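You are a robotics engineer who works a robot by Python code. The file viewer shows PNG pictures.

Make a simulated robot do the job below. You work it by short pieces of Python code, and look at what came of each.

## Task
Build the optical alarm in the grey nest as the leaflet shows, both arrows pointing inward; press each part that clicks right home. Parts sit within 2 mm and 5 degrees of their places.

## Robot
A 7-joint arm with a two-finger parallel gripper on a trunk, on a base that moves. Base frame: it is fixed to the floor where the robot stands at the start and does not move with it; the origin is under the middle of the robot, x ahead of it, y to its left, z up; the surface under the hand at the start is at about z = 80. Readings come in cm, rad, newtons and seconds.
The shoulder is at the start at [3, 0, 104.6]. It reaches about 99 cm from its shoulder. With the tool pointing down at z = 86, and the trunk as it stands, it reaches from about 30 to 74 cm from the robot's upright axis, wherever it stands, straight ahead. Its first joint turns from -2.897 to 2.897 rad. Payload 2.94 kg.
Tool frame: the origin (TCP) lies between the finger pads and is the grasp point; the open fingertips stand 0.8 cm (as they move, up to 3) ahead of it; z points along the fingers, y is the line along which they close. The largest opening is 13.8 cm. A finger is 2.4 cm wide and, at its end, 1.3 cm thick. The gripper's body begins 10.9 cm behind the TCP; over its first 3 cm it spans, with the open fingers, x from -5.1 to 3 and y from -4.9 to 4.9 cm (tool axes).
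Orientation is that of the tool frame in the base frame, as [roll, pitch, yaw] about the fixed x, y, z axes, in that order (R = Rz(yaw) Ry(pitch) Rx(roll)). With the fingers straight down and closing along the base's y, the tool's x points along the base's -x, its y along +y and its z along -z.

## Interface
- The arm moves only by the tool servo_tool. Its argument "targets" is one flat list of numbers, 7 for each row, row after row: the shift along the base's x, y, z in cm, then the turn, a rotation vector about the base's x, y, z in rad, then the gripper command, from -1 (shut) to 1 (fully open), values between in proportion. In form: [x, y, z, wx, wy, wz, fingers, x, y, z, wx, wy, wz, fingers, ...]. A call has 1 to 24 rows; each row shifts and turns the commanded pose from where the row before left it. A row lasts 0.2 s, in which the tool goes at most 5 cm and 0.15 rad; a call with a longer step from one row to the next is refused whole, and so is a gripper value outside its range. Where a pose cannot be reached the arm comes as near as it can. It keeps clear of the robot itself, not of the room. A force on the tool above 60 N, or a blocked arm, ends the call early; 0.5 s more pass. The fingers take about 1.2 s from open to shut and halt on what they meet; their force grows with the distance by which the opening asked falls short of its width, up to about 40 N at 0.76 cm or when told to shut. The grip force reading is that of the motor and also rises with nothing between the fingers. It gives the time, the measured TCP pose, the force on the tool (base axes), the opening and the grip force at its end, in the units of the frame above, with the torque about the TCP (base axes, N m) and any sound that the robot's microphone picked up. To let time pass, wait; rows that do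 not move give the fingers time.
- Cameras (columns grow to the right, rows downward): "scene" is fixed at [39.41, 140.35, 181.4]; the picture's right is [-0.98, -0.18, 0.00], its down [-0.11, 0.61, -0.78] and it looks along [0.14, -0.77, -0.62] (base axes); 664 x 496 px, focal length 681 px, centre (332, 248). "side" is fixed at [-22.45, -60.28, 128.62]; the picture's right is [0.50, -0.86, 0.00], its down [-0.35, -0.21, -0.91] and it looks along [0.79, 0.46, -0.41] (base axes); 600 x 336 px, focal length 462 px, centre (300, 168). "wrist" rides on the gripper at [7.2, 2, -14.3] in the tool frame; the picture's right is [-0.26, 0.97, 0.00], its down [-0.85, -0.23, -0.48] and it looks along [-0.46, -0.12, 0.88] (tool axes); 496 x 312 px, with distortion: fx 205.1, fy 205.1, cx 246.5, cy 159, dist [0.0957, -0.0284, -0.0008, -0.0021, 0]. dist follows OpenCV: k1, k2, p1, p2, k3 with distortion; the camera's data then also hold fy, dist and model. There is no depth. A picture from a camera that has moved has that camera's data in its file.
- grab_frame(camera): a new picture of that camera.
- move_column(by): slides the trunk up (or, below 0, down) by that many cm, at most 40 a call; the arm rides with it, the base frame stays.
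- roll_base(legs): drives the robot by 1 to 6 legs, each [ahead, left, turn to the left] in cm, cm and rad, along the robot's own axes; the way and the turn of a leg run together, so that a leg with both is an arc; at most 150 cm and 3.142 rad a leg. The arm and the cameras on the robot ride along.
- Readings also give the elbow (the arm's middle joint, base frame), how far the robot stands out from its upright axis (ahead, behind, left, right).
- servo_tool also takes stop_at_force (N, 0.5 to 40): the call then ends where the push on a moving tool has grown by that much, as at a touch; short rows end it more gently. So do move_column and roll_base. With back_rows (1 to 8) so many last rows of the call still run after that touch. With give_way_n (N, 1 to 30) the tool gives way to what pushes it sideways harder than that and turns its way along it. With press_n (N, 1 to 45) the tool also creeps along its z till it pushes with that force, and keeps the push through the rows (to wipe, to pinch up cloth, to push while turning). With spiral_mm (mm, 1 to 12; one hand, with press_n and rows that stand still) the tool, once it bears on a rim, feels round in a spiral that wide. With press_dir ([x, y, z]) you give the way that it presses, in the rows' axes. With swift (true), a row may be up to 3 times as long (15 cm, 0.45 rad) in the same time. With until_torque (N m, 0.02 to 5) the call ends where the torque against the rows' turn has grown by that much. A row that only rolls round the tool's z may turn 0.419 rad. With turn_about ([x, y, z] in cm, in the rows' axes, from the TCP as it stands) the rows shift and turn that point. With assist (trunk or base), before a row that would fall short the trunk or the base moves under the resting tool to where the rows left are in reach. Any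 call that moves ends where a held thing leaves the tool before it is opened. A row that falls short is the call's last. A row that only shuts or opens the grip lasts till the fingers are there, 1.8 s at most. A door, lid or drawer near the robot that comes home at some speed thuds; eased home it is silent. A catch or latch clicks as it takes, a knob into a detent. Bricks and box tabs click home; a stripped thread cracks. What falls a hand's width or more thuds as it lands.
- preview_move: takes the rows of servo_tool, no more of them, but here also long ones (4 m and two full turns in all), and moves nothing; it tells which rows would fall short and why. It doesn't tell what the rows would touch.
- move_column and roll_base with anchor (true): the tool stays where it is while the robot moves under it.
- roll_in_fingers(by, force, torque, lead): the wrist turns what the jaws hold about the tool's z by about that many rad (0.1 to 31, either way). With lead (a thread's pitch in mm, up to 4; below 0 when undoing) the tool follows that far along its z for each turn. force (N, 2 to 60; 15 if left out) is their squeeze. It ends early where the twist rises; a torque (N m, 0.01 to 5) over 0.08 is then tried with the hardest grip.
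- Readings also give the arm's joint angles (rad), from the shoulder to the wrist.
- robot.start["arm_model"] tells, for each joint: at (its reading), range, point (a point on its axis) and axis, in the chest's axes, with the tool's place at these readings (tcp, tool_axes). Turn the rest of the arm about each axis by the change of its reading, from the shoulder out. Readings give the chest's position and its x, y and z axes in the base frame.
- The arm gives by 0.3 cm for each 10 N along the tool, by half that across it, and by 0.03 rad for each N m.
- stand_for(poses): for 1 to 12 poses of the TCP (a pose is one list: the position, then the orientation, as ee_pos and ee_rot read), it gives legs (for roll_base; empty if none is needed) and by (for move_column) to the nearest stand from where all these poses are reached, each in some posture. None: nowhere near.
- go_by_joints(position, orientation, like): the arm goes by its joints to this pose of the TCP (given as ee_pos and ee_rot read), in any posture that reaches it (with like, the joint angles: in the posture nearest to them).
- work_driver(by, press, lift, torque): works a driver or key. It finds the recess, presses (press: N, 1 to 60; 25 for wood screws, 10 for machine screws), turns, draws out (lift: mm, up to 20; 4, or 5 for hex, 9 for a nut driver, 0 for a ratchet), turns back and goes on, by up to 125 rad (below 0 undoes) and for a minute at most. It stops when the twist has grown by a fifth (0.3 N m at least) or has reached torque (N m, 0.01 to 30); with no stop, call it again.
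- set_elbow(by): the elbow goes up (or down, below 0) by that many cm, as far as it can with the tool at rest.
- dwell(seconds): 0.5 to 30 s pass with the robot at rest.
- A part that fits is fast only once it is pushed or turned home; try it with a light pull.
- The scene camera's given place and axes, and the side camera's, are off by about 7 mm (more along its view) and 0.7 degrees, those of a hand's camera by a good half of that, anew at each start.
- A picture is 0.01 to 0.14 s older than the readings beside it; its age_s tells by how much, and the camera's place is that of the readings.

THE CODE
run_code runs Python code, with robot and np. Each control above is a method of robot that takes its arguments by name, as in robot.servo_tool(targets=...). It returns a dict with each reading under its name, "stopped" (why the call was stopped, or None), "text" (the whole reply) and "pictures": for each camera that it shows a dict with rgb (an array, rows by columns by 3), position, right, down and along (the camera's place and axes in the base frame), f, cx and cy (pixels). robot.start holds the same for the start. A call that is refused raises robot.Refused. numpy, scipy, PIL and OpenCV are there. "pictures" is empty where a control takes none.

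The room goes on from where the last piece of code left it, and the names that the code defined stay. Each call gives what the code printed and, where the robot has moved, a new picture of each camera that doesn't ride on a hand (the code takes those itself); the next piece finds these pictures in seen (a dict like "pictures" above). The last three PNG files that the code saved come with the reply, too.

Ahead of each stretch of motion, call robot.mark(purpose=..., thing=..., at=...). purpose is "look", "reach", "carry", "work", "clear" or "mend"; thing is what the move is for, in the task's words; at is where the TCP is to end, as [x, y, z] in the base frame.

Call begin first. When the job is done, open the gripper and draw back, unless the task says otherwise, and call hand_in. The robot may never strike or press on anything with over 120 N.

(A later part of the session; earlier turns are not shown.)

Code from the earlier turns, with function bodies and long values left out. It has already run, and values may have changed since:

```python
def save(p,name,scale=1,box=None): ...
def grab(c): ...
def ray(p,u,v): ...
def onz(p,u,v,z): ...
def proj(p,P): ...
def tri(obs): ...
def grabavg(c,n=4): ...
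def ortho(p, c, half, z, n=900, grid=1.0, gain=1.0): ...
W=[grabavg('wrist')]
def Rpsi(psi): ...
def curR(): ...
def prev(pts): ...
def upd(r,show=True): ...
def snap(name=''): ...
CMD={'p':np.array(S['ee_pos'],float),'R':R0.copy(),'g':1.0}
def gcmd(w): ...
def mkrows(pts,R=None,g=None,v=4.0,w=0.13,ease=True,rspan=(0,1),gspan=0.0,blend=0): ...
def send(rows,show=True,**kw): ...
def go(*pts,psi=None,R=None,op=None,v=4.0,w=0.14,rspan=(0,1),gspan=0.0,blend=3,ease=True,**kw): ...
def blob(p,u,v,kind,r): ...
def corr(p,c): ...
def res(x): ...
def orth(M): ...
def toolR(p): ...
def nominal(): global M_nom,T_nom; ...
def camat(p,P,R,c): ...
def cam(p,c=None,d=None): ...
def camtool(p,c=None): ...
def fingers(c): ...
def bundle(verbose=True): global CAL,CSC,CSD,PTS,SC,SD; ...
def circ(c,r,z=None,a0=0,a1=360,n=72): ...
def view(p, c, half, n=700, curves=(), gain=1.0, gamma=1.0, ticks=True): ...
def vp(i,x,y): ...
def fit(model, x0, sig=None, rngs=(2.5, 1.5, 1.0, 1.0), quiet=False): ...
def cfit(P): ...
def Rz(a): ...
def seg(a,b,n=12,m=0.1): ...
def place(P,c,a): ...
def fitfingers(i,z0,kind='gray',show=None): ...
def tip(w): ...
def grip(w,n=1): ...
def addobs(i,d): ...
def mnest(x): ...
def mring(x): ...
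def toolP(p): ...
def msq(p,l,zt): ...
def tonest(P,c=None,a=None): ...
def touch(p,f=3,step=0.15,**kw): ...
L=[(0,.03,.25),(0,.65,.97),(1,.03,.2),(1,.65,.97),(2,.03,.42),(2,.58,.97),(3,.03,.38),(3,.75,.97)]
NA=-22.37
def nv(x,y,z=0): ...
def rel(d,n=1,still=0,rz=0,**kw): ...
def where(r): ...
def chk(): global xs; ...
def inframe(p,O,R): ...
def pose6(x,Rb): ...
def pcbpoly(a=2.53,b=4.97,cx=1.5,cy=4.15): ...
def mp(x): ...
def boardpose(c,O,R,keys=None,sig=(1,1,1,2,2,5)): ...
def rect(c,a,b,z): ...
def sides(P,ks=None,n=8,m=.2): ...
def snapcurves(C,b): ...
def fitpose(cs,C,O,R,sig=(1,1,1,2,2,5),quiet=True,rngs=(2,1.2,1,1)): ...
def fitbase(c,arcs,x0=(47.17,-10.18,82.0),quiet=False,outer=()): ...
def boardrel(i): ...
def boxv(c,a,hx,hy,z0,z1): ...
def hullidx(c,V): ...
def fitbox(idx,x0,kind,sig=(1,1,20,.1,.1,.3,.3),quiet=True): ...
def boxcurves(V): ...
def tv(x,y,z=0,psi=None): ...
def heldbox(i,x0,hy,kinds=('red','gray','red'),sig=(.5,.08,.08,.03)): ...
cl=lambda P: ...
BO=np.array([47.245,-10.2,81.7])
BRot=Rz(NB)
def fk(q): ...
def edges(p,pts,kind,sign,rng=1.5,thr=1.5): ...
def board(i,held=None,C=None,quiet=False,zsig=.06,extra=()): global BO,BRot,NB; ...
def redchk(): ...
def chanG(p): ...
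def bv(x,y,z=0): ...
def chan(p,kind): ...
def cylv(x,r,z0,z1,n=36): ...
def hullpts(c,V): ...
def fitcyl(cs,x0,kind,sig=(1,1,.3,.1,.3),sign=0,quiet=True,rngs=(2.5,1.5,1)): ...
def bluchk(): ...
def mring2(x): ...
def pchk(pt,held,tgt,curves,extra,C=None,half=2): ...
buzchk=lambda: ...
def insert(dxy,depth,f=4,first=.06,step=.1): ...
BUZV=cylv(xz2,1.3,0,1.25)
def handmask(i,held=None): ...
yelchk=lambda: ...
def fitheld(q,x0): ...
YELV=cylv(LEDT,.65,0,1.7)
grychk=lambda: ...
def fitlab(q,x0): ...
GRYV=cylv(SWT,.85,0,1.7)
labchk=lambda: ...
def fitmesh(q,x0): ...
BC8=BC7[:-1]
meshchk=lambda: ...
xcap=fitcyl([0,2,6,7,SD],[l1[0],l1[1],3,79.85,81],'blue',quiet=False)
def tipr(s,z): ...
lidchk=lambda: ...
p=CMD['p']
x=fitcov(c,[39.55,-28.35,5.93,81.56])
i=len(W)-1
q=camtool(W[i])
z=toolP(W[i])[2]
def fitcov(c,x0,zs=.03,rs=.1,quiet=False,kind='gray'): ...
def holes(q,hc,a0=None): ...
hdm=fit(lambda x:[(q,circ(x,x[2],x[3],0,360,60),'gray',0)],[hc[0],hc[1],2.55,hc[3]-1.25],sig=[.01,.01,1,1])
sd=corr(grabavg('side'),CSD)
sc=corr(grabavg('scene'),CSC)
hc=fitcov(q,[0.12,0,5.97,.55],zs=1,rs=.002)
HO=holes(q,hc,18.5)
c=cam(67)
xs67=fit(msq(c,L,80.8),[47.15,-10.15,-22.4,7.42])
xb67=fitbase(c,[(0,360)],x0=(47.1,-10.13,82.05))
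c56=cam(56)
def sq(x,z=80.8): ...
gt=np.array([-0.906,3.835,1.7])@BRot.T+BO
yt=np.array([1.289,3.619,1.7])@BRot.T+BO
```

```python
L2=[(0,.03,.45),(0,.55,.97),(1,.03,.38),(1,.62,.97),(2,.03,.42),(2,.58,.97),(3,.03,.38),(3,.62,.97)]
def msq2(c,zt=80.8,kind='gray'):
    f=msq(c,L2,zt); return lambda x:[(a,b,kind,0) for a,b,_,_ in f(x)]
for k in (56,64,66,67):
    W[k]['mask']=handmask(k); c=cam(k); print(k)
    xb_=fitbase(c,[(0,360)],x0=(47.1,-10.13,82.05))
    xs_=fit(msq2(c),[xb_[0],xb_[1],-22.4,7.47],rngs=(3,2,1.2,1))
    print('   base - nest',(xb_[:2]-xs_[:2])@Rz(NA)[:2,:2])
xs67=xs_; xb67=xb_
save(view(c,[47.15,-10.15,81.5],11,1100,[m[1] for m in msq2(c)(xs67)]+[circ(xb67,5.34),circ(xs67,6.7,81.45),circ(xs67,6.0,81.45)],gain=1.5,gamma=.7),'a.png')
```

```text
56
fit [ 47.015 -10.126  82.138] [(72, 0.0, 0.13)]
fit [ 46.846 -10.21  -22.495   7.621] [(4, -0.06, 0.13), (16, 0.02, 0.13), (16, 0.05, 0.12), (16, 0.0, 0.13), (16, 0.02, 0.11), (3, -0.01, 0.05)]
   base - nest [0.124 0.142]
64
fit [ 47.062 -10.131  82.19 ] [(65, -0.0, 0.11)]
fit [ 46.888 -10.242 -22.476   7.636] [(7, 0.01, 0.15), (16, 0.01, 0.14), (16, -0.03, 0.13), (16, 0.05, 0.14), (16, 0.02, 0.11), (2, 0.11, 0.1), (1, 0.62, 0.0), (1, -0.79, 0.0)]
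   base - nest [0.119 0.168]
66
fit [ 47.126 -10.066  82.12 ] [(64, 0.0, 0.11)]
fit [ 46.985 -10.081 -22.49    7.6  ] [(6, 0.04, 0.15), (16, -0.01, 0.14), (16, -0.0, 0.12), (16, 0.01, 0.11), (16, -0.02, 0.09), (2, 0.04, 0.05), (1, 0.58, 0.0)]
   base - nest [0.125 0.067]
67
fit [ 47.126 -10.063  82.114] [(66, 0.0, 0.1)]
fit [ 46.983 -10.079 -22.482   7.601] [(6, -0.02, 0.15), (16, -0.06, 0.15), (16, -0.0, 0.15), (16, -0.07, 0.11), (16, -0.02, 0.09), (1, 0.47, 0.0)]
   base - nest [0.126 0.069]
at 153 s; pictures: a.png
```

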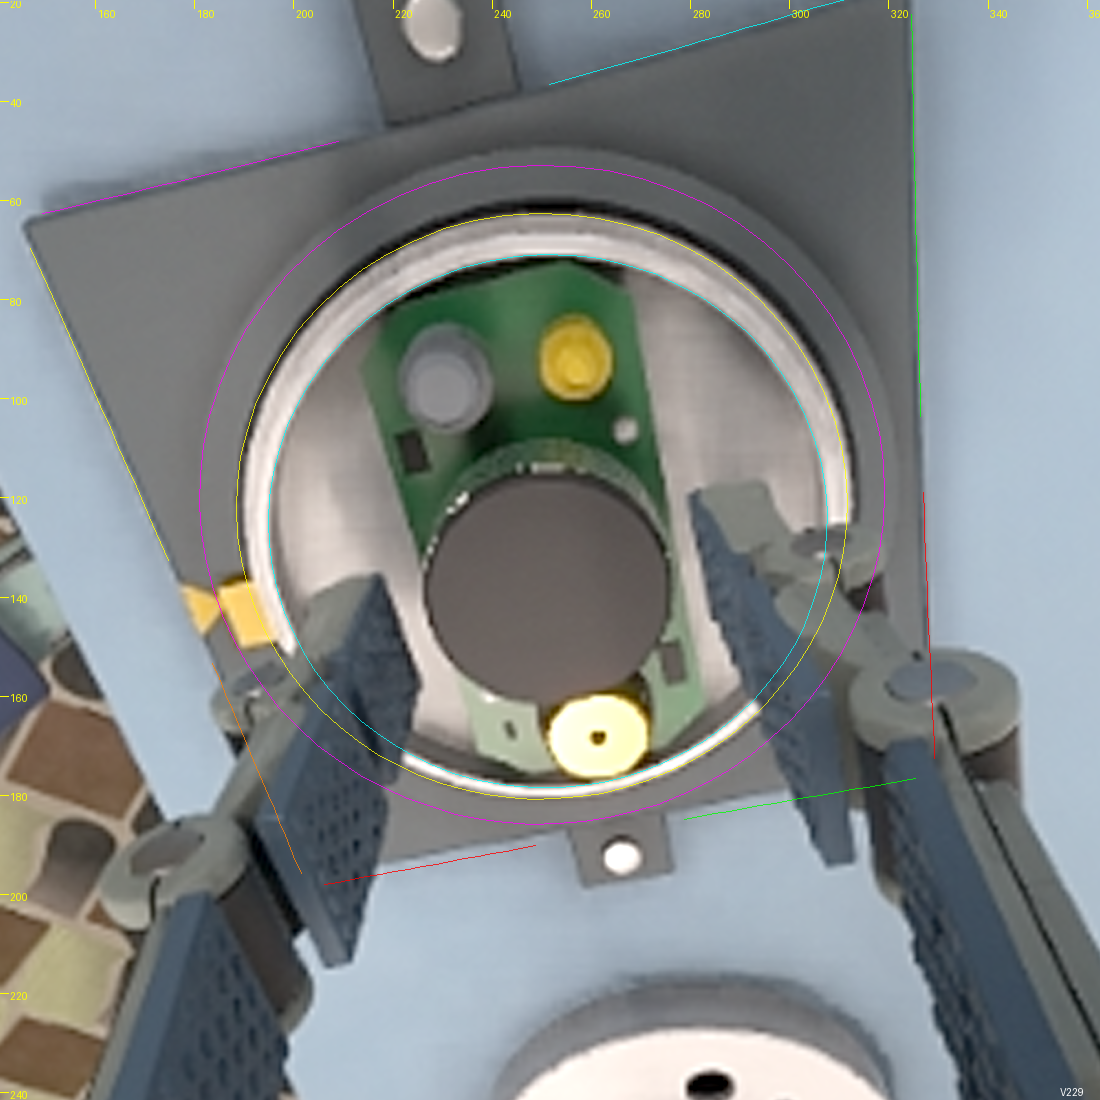

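```python
def plate(e,z,Ls=L2):
    xp,yp,xm,ym=e; cs=[(xp,-ym),(xp,yp),(-xm,yp),(-xm,-ym)]; out=[]
    for k,t0,t1 in Ls:
        A=np.array((*cs[k],z));B=np.array((*cs[(k+1)%4],z)); out.append(seg(A+(B-A)*t0,A+(B-A)*t1,16,0))
    return out
for k in (14,21,26,34,39,46,50,55,56,61,64,66,67):
    W[k]['mask']=handmask(k); c=cam(k)
    xb_=fitbase(c,[(0,360)],x0=(47.1,-10.13,82.1),quiet=True)
    e=fit(lambda x:[(c,place(p_,xb_[:2],x[4]),'gray',0) for p_ in plate(x[:4],xb_[2]-1.3)],[7.47,7.55,7.72,7.4,-22.4],sig=[.3,.3,.3,.3,2],rngs=(2.5,2,1.2,1),quiet=True)
    print(k,xb_,e,'cam',((c['position']-np.r_[xb_[:2],80.8])@Rz(NA)).round(1),'size',(e[0]+e[2]).round(2),(e[1]+e[3]).round(2),'ctr',((e[0]-e[2])/2).round(2),((e[1]-e[3])/2).round(2))
e67=e; xb67=xb_
```

```text
14 [ 47.161 -10.198  82.031] [  7.383   7.414   7.804   7.467 -22.406] cam [-7.3  1.6 19.5] size 15.19 14.88 ctr -0.21 -0.03
21 [ 47.232 -10.164  82.15 ] [  7.387   7.485   7.799   7.421 -22.413] cam [ 1.8  3.9 18.5] size 15.19 14.91 ctr -0.21 0.03
26 [ 47.169 -10.212  82.149] [  7.387   7.465   7.791   7.417 -22.42 ] cam [ 1.1  7.5 18.4] size 15.18 14.88 ctr -0.2 0.02
34 [ 47.198 -10.105  82.104] [  7.412   7.447   7.777   7.417 -22.426] cam [ 2.2  6.  18.5] size 15.19 14.86 ctr -0.18 0.01
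39 [ 47.179 -10.191  82.255] [  7.386   7.559   7.782   7.48  -22.486] cam [-1.9  3.2 18.6] size 15.17 15.04 ctr -0.2 0.04
46 [ 47.159 -10.221  82.069] [  7.551   7.567   7.68    7.389 -21.694] cam [ 0.2 11.  18.4] size 15.23 14.96 ctr -0.06 0.09
50 [ 47.134 -10.078  82.039] [  7.449   7.494   7.763   7.437 -22.305] cam [-8.1  5.8 18.4] size 15.21 14.93 ctr -0.16 0.03
55 [ 47.077 -10.049  82.096] [  7.474   7.463   7.702   7.452 -22.471] cam [ 1.4  7.1 18.6] size 15.18 14.92 ctr -0.11 0.01
56 [ 47.014 -10.126  82.14 ] [  7.488   7.479   7.726   7.477 -22.481] cam [ 1.4  7.2 24.1] size 15.21 14.96 ctr -0.12 0.0
61 [ 47.186 -10.131  81.987] [  7.49    7.467   7.707   7.45  -22.45 ] cam [ 1.2  7.2 18.4] size 15.2 14.92 ctr -0.11 0.01
64 [ 47.063 -10.131  82.192] [  7.489   7.465   7.716   7.46  -22.468] cam [ 1.3  7.  20.6] size 15.21 14.92 ctr -0.11 0.0
66 [ 47.126 -10.066  82.121] [  7.471   7.531   7.715   7.385 -22.487] cam [ 1.3  7.  19.9] size 15.19 14.92 ctr -0.12 0.07
67 [ 47.125 -10.063  82.113] [  7.472   7.531   7.72    7.39  -22.487] cam [ 1.3  7.  19.9] size 15.19 14.92 ctr -0.12 0.07
at 153 s; pictures: none, as the robot has not moved
```

```python
c=cam(67); O67=np.r_[xb67[:2],xb67[2]-1.3]; R67=Rz(e67[4])
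GT=(onz(c,229.7,98.7,83.5)-O67)@R67; YT=(onz(c,257.0,95.0,83.5)-O67)@R67
az=lambda v:np.degrees(np.arctan2(v[1],v[0]))
print(GT,np.hypot(*GT[:2]),az(GT),YT,np.hypot(*YT[:2]),az(YT))
psi=.4*(az(GT)+18.58)+.6*(az(YT)+51.92)-180-22.45; print(psi)
T=np.array([47.13,-10.09,85.1])-tv(hc[0],hc[1],0,psi)
robot.mark(purpose='carry',thing='white cover',at=[round(float(T[0]),2),round(float(T[1]),2),83.8])
p=CMD['p']
r=go([p[0]+.2,p[1]+.5,87.6],[T[0],T[1],88.0],T,psi=psi,v=2.8,blend=1.6,rspan=(.15,.8))
snap('cover over nest')
PL=[(a,'gray') for a in plate(e67[:4],0)]
def covchk():
    global hc,HO
    i=len(W)-1; W[i]['mask']=handmask(i); q=camtool(W[i])
    h=fitcov(q,hc,zs=.05,rs=.002); H=holes(q,h,18.5)
    W[i]['mask']=handmask(i,cylv(hc,6.0,hc[3],2.15)); c=cam(i)
    O,R=fitpose(c,PL,O67,R67,sig=(.3,.3,.08,.1,.1,1),quiet=False,rngs=(3,2,1.2,1)); print('base',O,az(R[:,0]))
    b=inframe(c,O,R); P=(c['P']-O)@R; Rr=R.T@c['R']
    d=P+Rr@np.array([hc[0],hc[1],2.15]); ct=P+Rr@np.array([hc[0],hc[1],hc[3]])
    hs=[P+Rr@np.array([x[0],x[1],hc[3]]) for x in HO]
    print('cover bottom in base frame',d,'| hole - stem',hs[0]-GT,hs[1]-YT,'angle err',az(hs[0]-ct)-az(GT),az(hs[1]-ct)-az(YT))
    save(np.hstack([view(b,[0,0,2],11,900,[a for a,k in PL],gain=1.4,gamma=.75),view(b,(hs[0]+hs[1])/2,2.3,900,[GT[None],YT[None],hs[0][None],hs[1][None]],gain=1.6,gamma=.55)]),'b.png')
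    sd=corr(grabavg('side'),CSD); sc=corr(grabavg('scene'),CSC); save(np.hstack([view(s_,[47.1,-10.1,82.5],9,800,gain=1.15,gamma=.85) for s_ in (sd,sc)]),'c.png')
    return d
d=covchk()
```

```text
[-0.986  3.738  2.687] 3.8656912040026707 104.77825348888278 [1.25  3.531 2.687] 3.7456787732350287 70.51104563050902
-79.64807122614148
t 155.9 pos [47.22, -10.3, 85.03] rpy [ -0.09   0.17 -79.45] F [0.6, -0.3, -0.2] T [0.02, 0.04, 0.0] open 11.94 grip 38.9 stop None
    {"joints allow a turn about the tool's z of": [2.967, -4.887]}
   err [ 0.053 -0.08  -0.07 ]
snap 70 cover over nest cam in tool [  7.316   1.891 -14.411] [-0.458 -0.126  0.88 ] [-0.262  0.965  0.002]
fit [ 0.138 -0.012  5.97   0.54 ] [(92, 0.02, 0.3)]
hole [3.826 1.228 0.652] 3.891 18.57
hole [2.509 2.983 0.349] 3.819 51.64
fit [ 0.033 -0.159 -0.08   0.007  0.034  0.029] [(4, -0.15, 0.05), (6, 0.01, 0.07), (16, 0.05, 0.14), (16, -0.04, 0.09), (16, -0.02, 0.13), (10, -0.01, 0.16), (4, 0.19, 0.11)]
base [ 47.158 -10.223  80.733] -22.457986638655512
cover bottom in base frame [-0.011  0.056  2.153] | hole - stem [0.011 0.08  1.08 ] [-0.023  0.124  1.074] angle err -0.3469824011979483 0.5838393208769617
at 156 s; pictures: scene, side, b.png, c.png
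```

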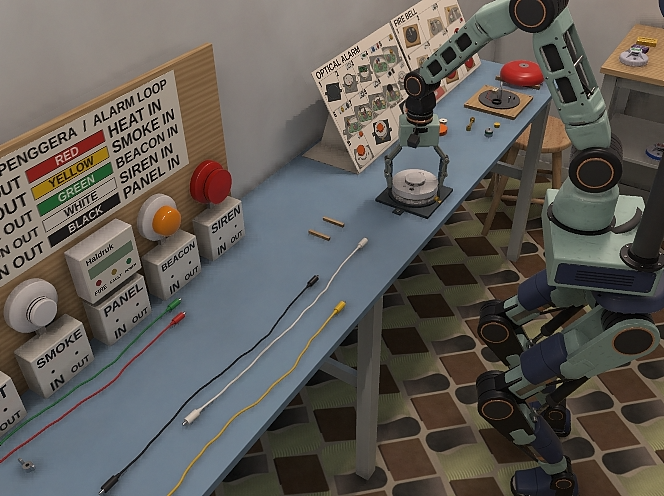

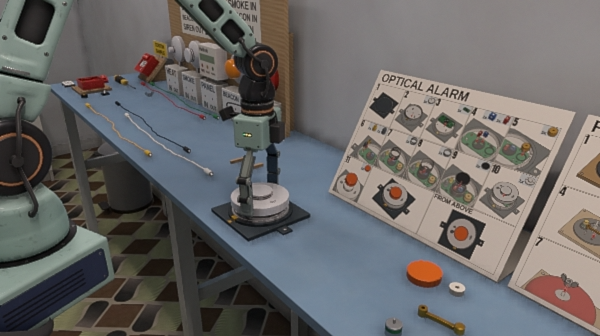

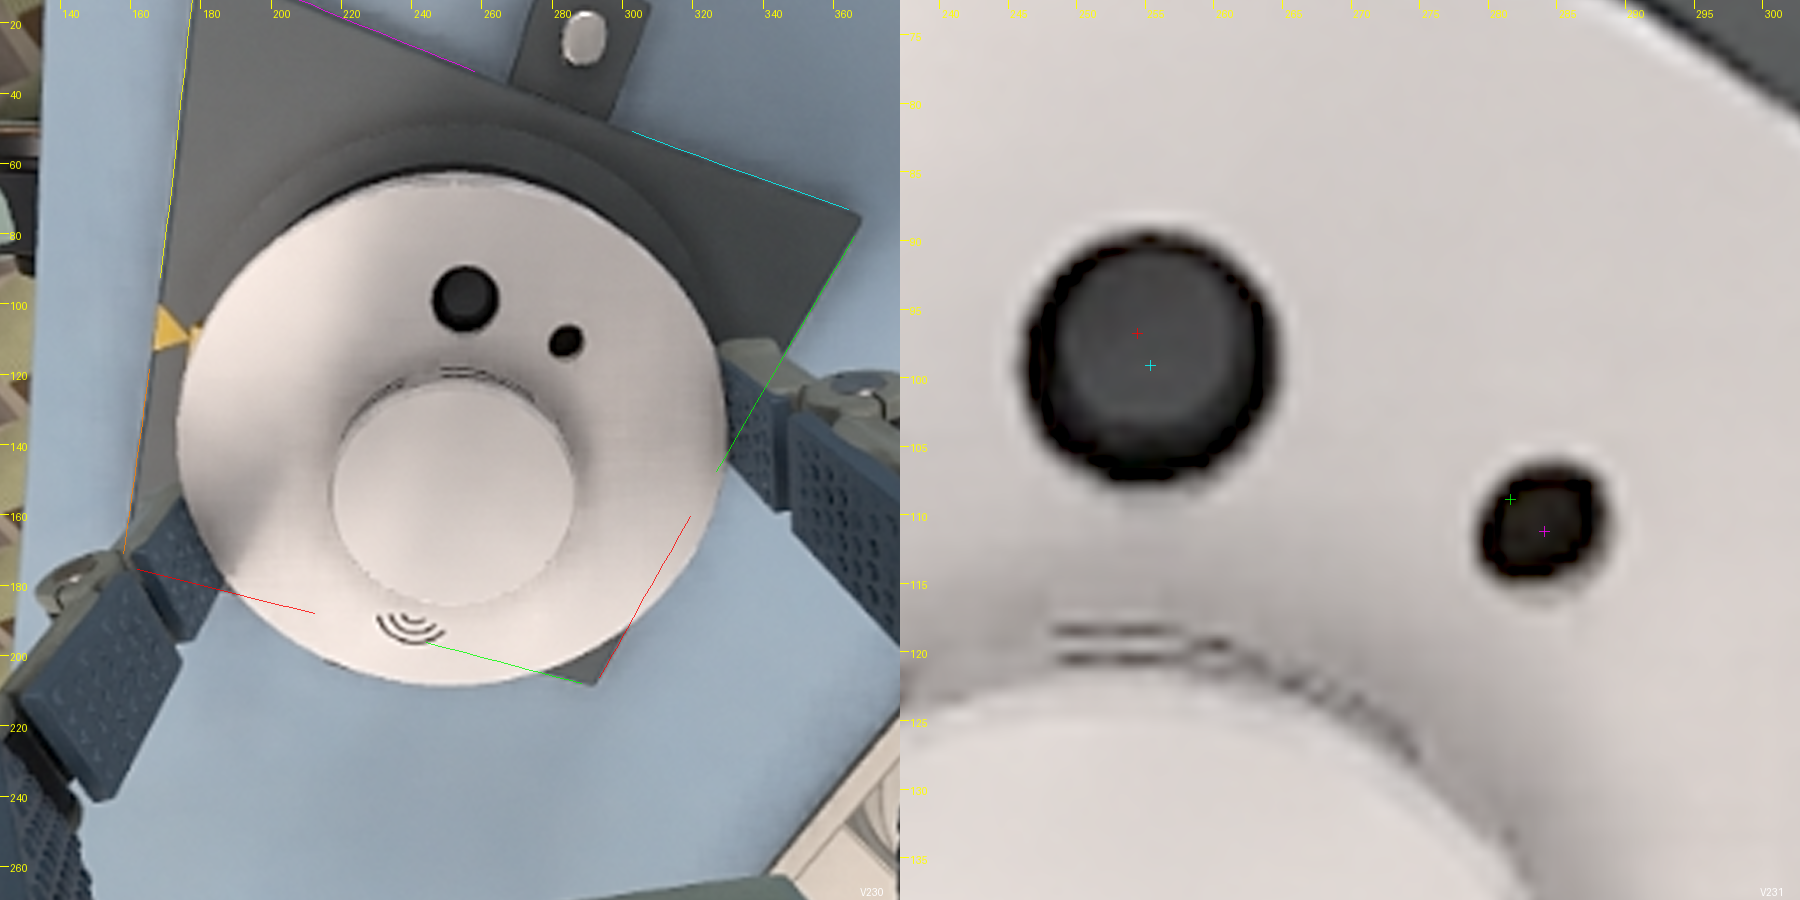

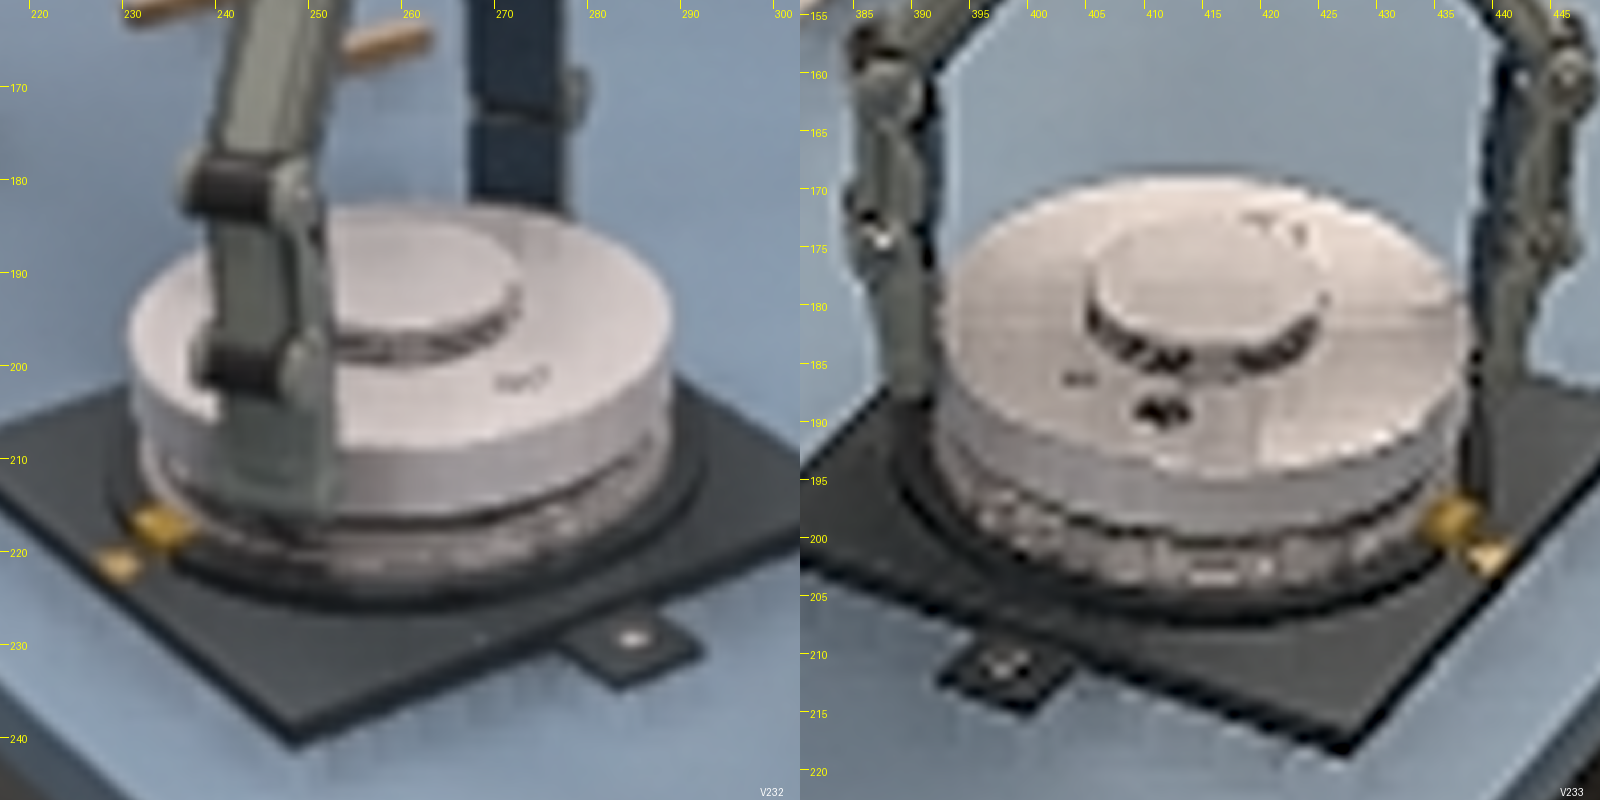

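```python
r=insert((0.01,-0.05),1.7,4)
snap('cover in'); print(toolP(W[-1])); d=covchk(); where(r)
```

```text
t 159.4 pos [47.22, -10.45, 83.97] rpy [  0.03   0.29 -79.45] F [0.4, 1.1, -1.4] T [0.05, -0.03, 0.03] open 11.94 grip 38.9 stop stopped in row 15: the force on the tool changed by as much as was asked; the commanded pose now lies on the row's line, as far along as the tool got
    {"joints allow a turn about the tool's z of": [2.967, -4.887], 'heard': 'snap', 'stopped in row 15': "the force on the tool changed by as much as was asked; the commanded pose now lies on the row's line, as far along as the tool got"}
snap 71 cover in cam in tool [  7.532   1.948 -14.271] [-0.459 -0.126  0.879] [-0.263  0.965  0.001]
[ 47.215 -10.426  83.959]
fit [ 0.132 -0.01   5.97   0.544] [(93, 0.03, 0.27)]
hole [3.793 1.218 0.68 ] 3.861 18.55
hole [2.468 2.983 0.379] 3.797 52.03
fit [ 0.072 -0.028  0.055 -0.25  -0.141 -0.07 ] [(10, 0.1, 0.07), (8, 0.11, 0.07), (14, 0.11, 0.44), (10, -0.26, 0.4), (15, -0.08, 0.13), (12, 0.26, 0.15), (8, -0.77, 0.11)]
base [ 47.197 -10.092  80.869] -22.557121336937033
cover bottom in base frame [ 0.057 -0.191  0.94 ] | hole - stem [ 0.076 -0.181 -0.103] [ 0.042 -0.134 -0.115] angle err -0.2483562998994273 0.6816135249096931
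contact (nest axes) [-0.622 -4.118  0.   ] Fz -1.4
at 159 s; pictures: scene, side, b.png, c.png
```

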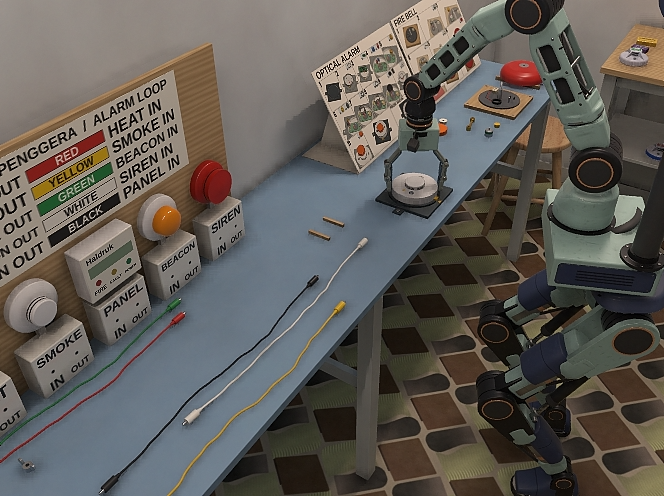

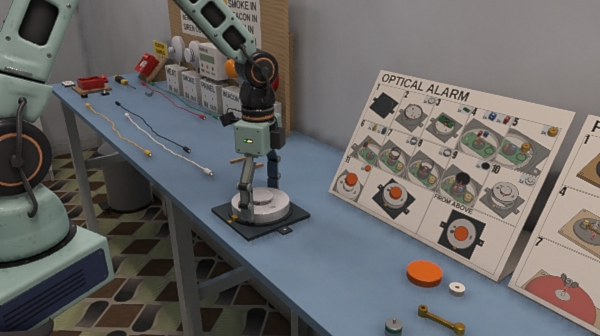

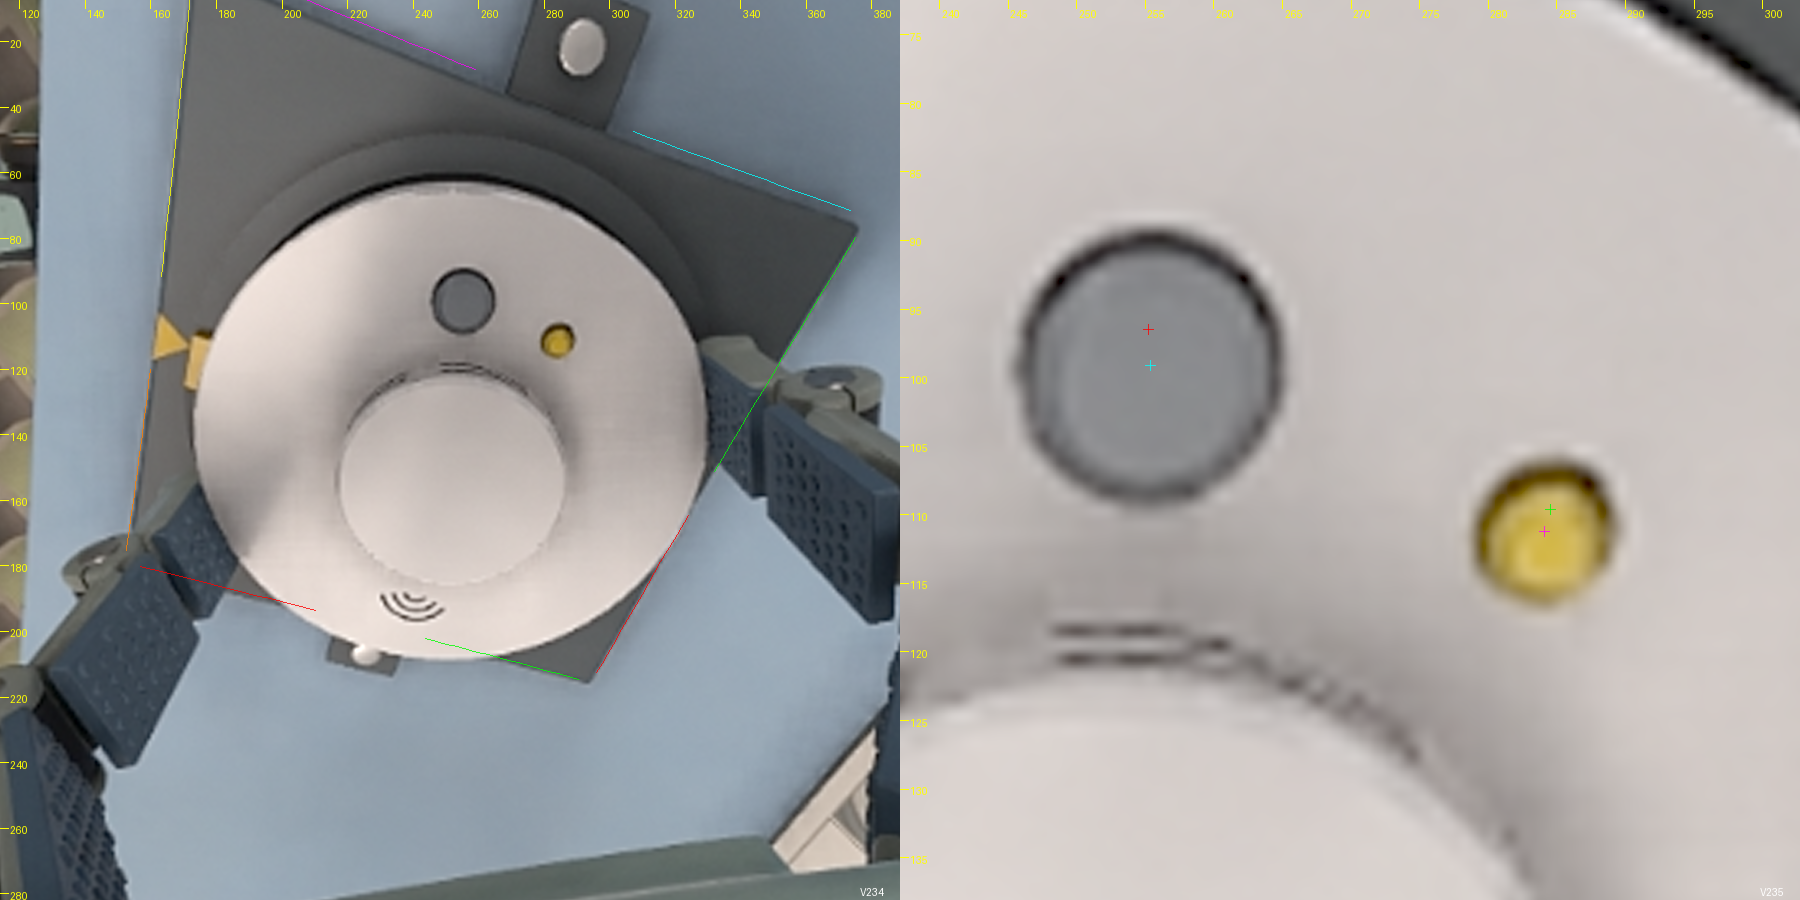

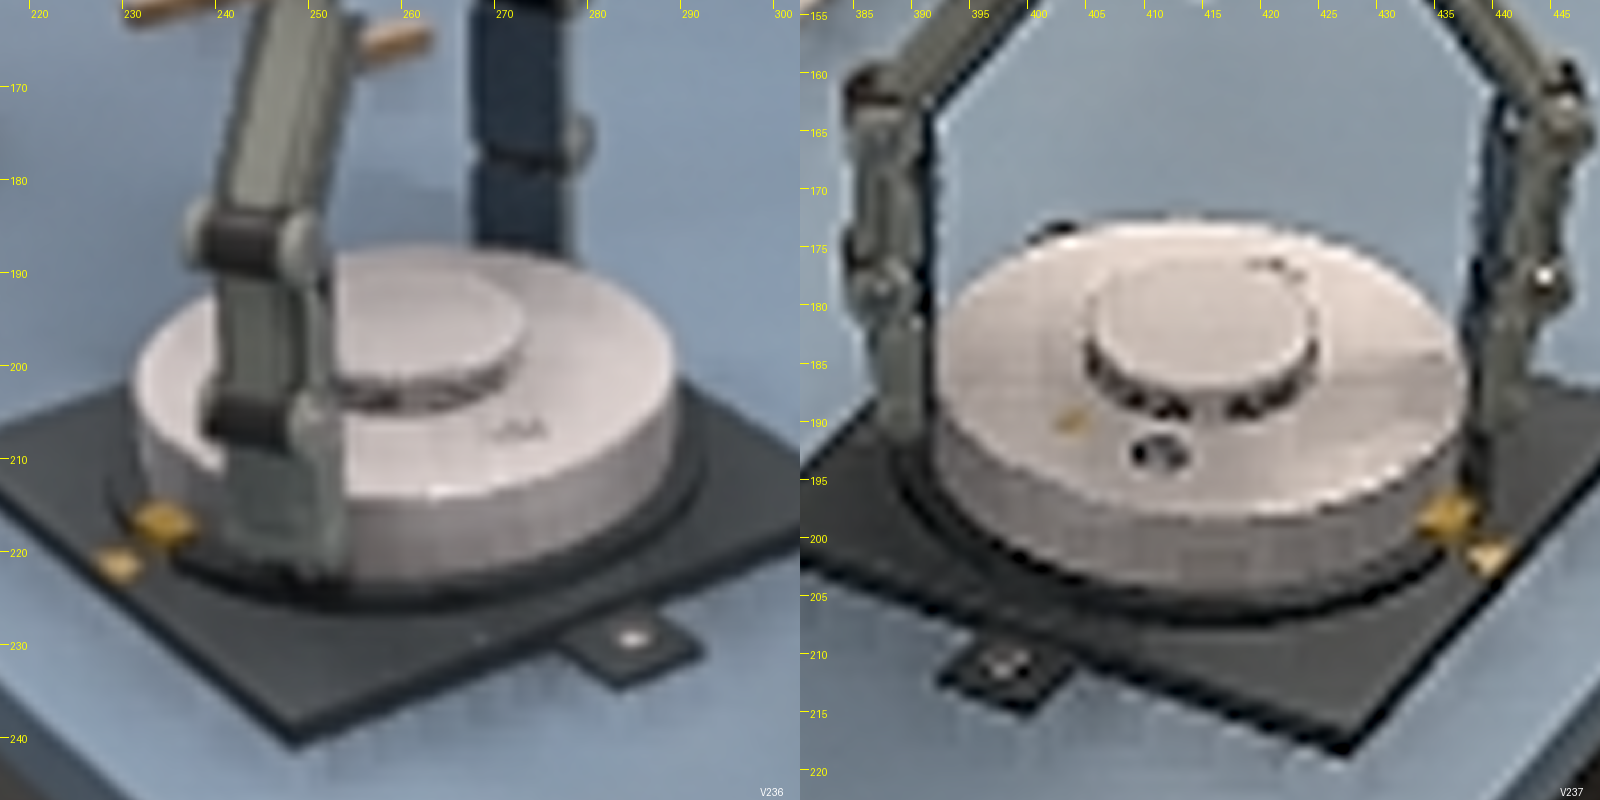

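```python
robot.mark(purpose='work',thing='white cover',at=[47.2,-10.35,83.75])
r=touch(np.r_[47.19,-10.36,83.0],13,.2)
O67[:2]=[47.16,-10.25]
snap('cover pressed'); print(toolP(W[-1])); d=covchk(); print(r['text'][-400:])
for k in (62,63,68,69): W[k]['mask']=handmask(k)
x=fitcyl([cam(62),cam(63),cam(68),SD],xcap,'satb',sig=(1,1,.3,.05,.3),quiet=False)
save(np.hstack([view(c,[x[0],x[1],80.5],4.5,600,[circ(x,x[2],x[3]),circ(x,x[2],x[4])]) for c in (cam(62),cam(68),SD)]),'a.png')
```

```text
t 160.9 pos [47.21, -10.44, 83.94] rpy [  0.21   0.06 -79.45] F [0.9, 1.4, 0.5] T [-0.03, -0.1, -0.01] open 11.94 grip 39.6 stop stopped in row 5: the force on the tool changed by as much as was asked; the commanded pose now lies on the row's line, as far along as the tool got
    {"joints allow a turn about the tool's z of": [2.967, -4.887], 'stopped in row 5': "the force on the tool changed by as much as was asked; the commanded pose now lies on the row's line, as far along as the tool got"}
STOPPED stopped in row 5: the force on the tool changed by as much as was asked; the commanded pose now lies on the row's line, as far along as the tool got
snap 72 cover pressed cam in tool [  7.45    2.016 -14.205] [-0.457 -0.126  0.88 ] [-0.261  0.965  0.003]
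[ 47.215 -10.425  83.921]
fit [ 0.133 -0.01   5.97   0.544] [(93, 0.02, 0.27)]
hole [3.793 1.218 0.68 ] 3.861 18.55
hole [2.467 2.982 0.38 ] 3.795 52.04
fit [-0.017 -0.045  0.019 -0.01   0.044  0.042] [(10, -0.14, 0.08), (7, 0.06, 0.06), (16, 0.06, 0.11), (13, -0.04, 0.08), (16, -0.08, 0.15), (11, -0.02, 0.16), (4, -0.03, 0.13), (9, 0.13, 0.14)]
base [ 47.143 -10.295  80.832] -22.4451549020233
cover bottom in base frame [0.036 0.019 0.939] | hole - stem [ 0.049  0.041 -0.135] [ 0.015  0.084 -0.128] angle err -0.3596845089822125 0.5710779366768293
.967, -4.887]
trunk travel left (down, up): [-26.7, 18.7]
robot x, y, heading: [5.38, 6.32, -0.001]
stands out: [50.2, 28.3, 28.3, 28.3]
chest position: [5.19, 6.51, 104.56]
chest axes: [[1.0, -0.0001, 0.0], [0.0001, 1.0, -0.0001], [0.0, 0.0001, 1.0]]
stopped in row 5: the force on the tool changed by as much as was asked; the commanded pose now lies on the row's line, as far along as the tool got
fit [ 43.193 -46.129   2.841  79.915  81.213] [(14, 0.59, 0.49), (7, -0.25, 0.48), (14, -0.31, 0.21), (18, 0.1, 0.32), (16, 0.02, 0.17), (19, -0.31, 0.45), (6, -0.69, 0.31), (18, 0.57, 0.45)]
fit [ 43.197 -46.146   2.847  79.903  81.195] [(14, 0.61, 0.5), (7, -0.28, 0.52), (14, -0.31, 0.19), (18, 0.09, 0.3), (16, -0.01, 0.15), (19, -0.31, 0.45), (4, -0.77, 0.12), (18, 0.52, 0.42)]
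at 161 s; pictures: scene, side, b.png, c.png, a.png
```

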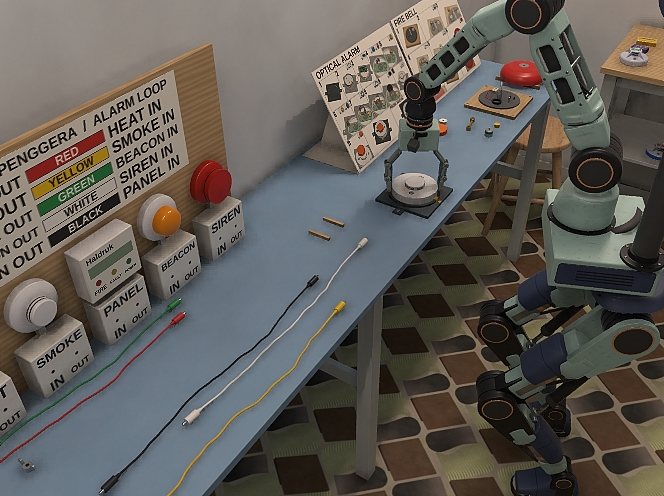

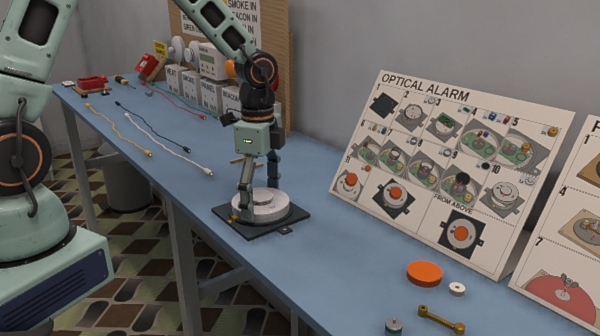

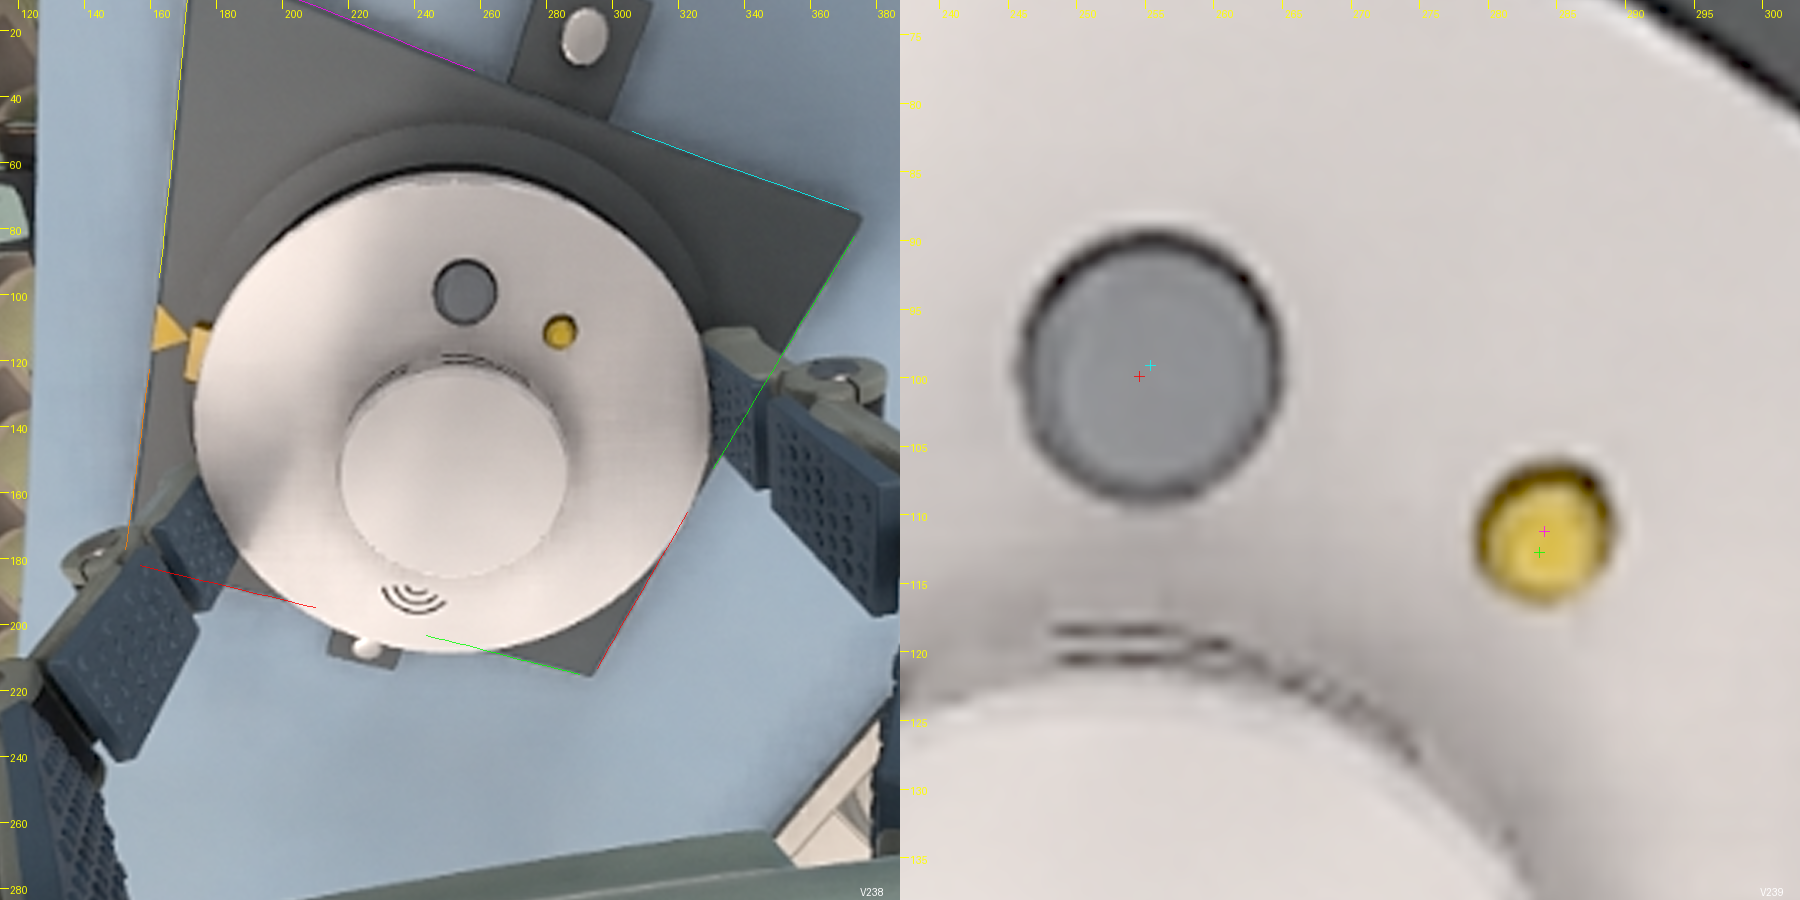

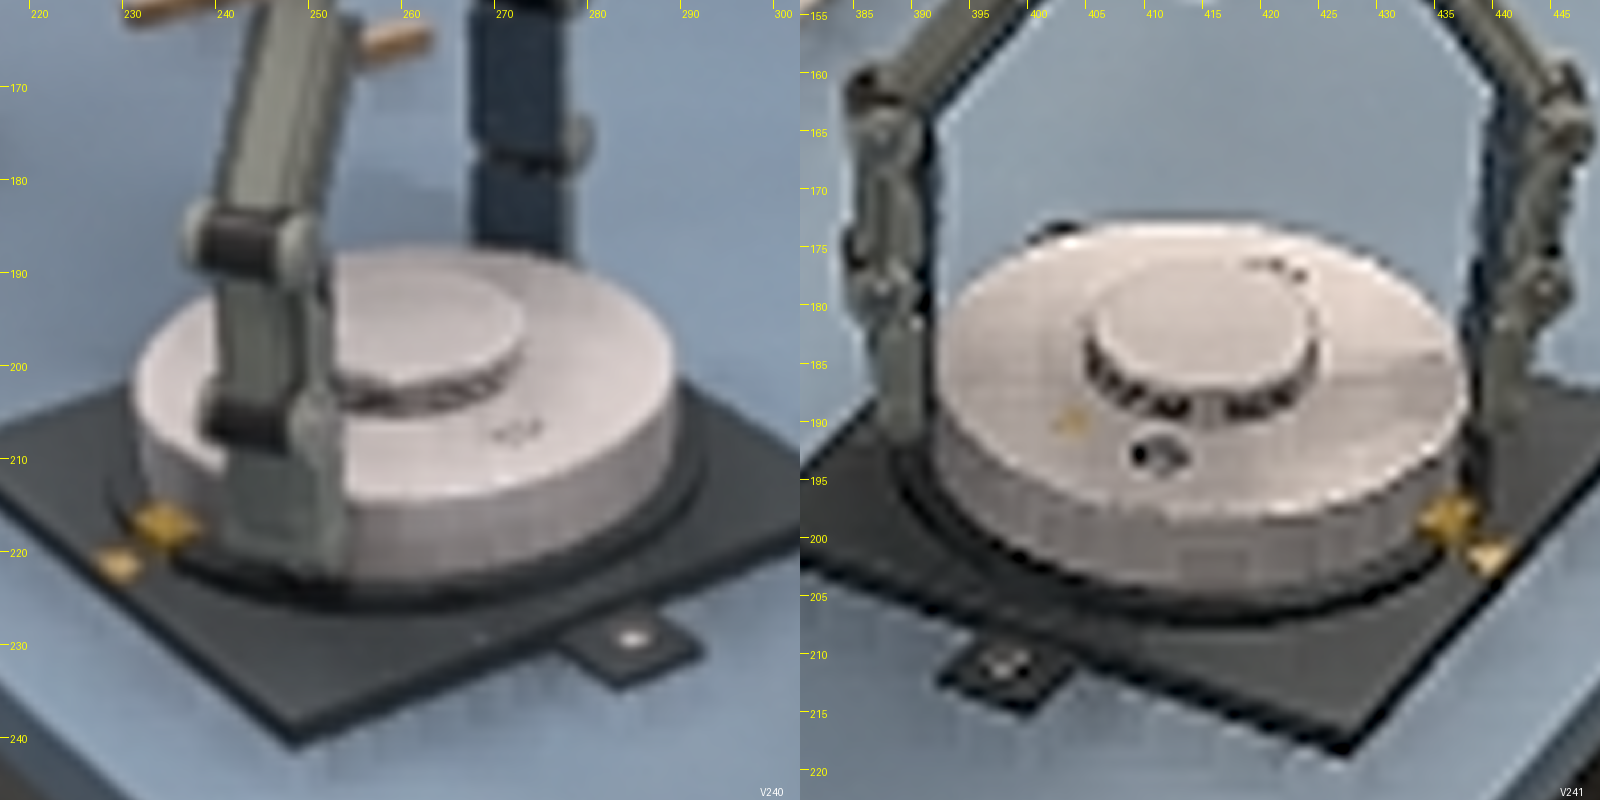

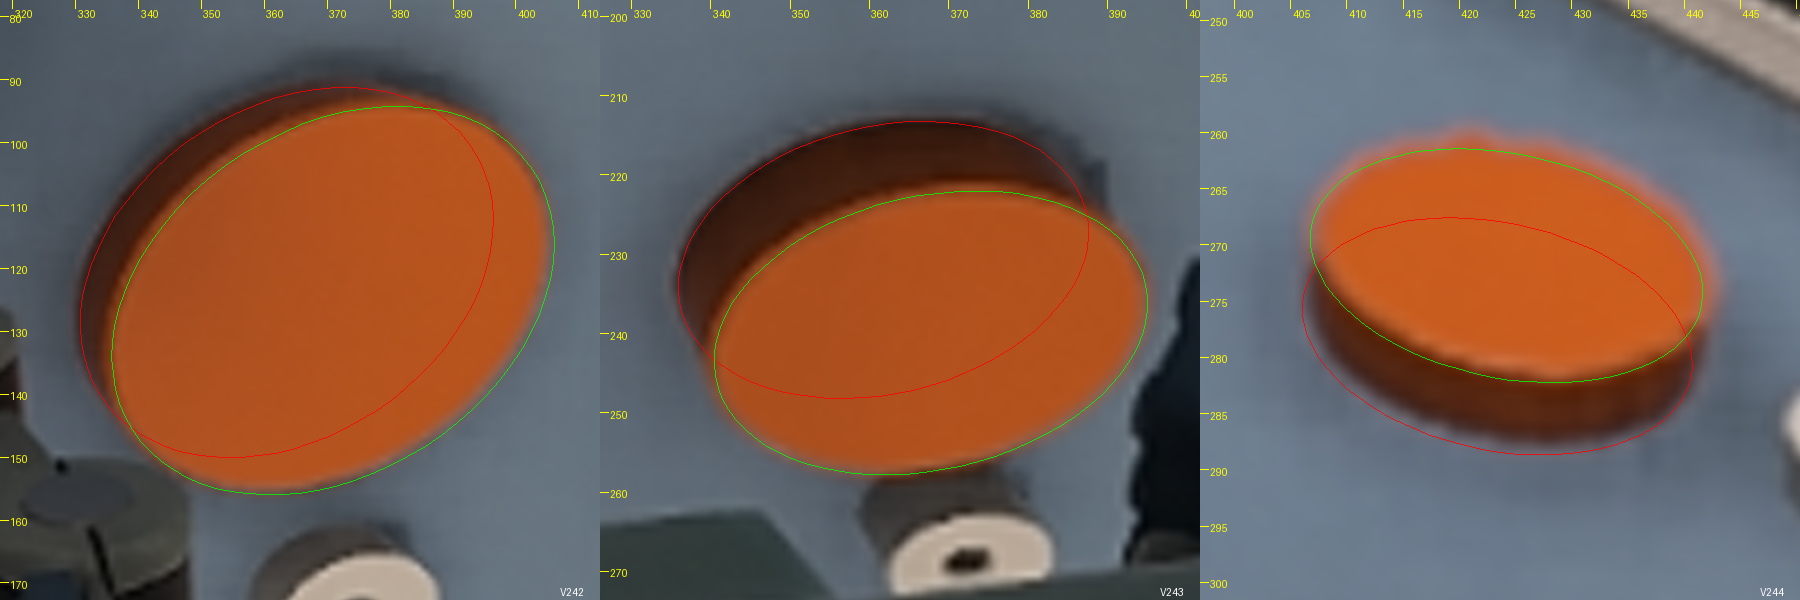

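```python
print('hammer',onz(cam(62),291.5,190.5,80.9),'washer',onz(cam(62),374,175,81))
xcap=np.array([43.18,-46.08,2.83,79.85,81.12])
robot.mark(purpose='clear',thing='white cover',at=[47.2,-10.9,87])
grip(13.0); snap('cover released')
robot.mark(purpose='reach',thing='orange cap',at=[43.18,-46.08,83.2])
p=CMD['p']; T=np.array([43.18,-45.95,85.3])
rows,pe,Re,g=mkrows([p+[0,-.4,3.4],[43.4,-44,88.3],T],None,None,4.0,.14,True,(0,1),0.0,2)
n=len(rows); g0,g1=gcmd(13.0),gcmd(7.0)
for k,row in enumerate(rows): row[6]=g0+(g1-g0)*np.clip((k-2)/(n*.65-2),0,1)
print(np.round(np.cumsum(np.array(rows)[:,:3],0)[:5]+p,1))
r=send(rows); CMD.update(p=pe.copy(),g=g1)
snap('cap hover'); i=len(W)-1; W[i]['mask']=handmask(i); c=cam(i); print(toolP(W[i]))
x=fitcyl([c],xcap,'satb',sig=(1,1,.1,.02,.02),quiet=False)
save(W[i],'a.png',2.5)
save(view(c,[x[0],x[1],80.5],4.5,800,[circ(x,x[2],x[3]),circ(x,x[2],x[4])]),'b.png')
```

```text
hammer [ 34.066 -48.567  80.9  ] washer [ 41.826 -51.444  81.   ]
t 161.5 pos [47.04, -10.4, 83.86] rpy [  0.21   0.06 -79.56] F [0.4, -0.5, 0.1] T [0.01, -0.04, 0.01] open 13.01 grip 0.1 stop None
    {'mean force': [-0.03, 0.24, 0.24], "joints allow a turn about the tool's z of": [2.967, -4.887]}
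snap 73 cover released cam in tool [  7.366   2.036 -14.135] [-0.458 -0.124  0.88 ] [-0.259  0.966  0.001]
[[ 47.2 -10.6  85.3]
 [ 47.  -12.3  87.3]
 [ 46.6 -16.1  87.5]
 [ 46.2 -19.9  87.6]
 [ 45.7 -23.8  87.7]]
t 164.3 pos [43.2, -45.92, 85.2] rpy [ -0.21  -0.06 -79.27] F [1.0, 0.6, 0.3] T [0.03, -0.01, -0.02] open 7.0 grip 0.1 stop None
    {"joints allow a turn about the tool's z of": [2.967, -3.665]}
snap 74 cap hover cam in tool [  7.411   1.905 -14.334] [-0.459 -0.124  0.88 ] [-0.261  0.965 -0.   ]
[ 43.192 -45.912  85.196]
fit [ 43.267 -46.243   2.886  79.858  81.111] [(15, -0.14, 0.46), (21, 0.0, 0.35)]
fit [ 43.267 -46.243   2.885  79.858  81.111] [(15, -0.13, 0.47), (21, -0.06, 0.35)]
at 164 s; pictures: scene, side, a.png, b.png
```

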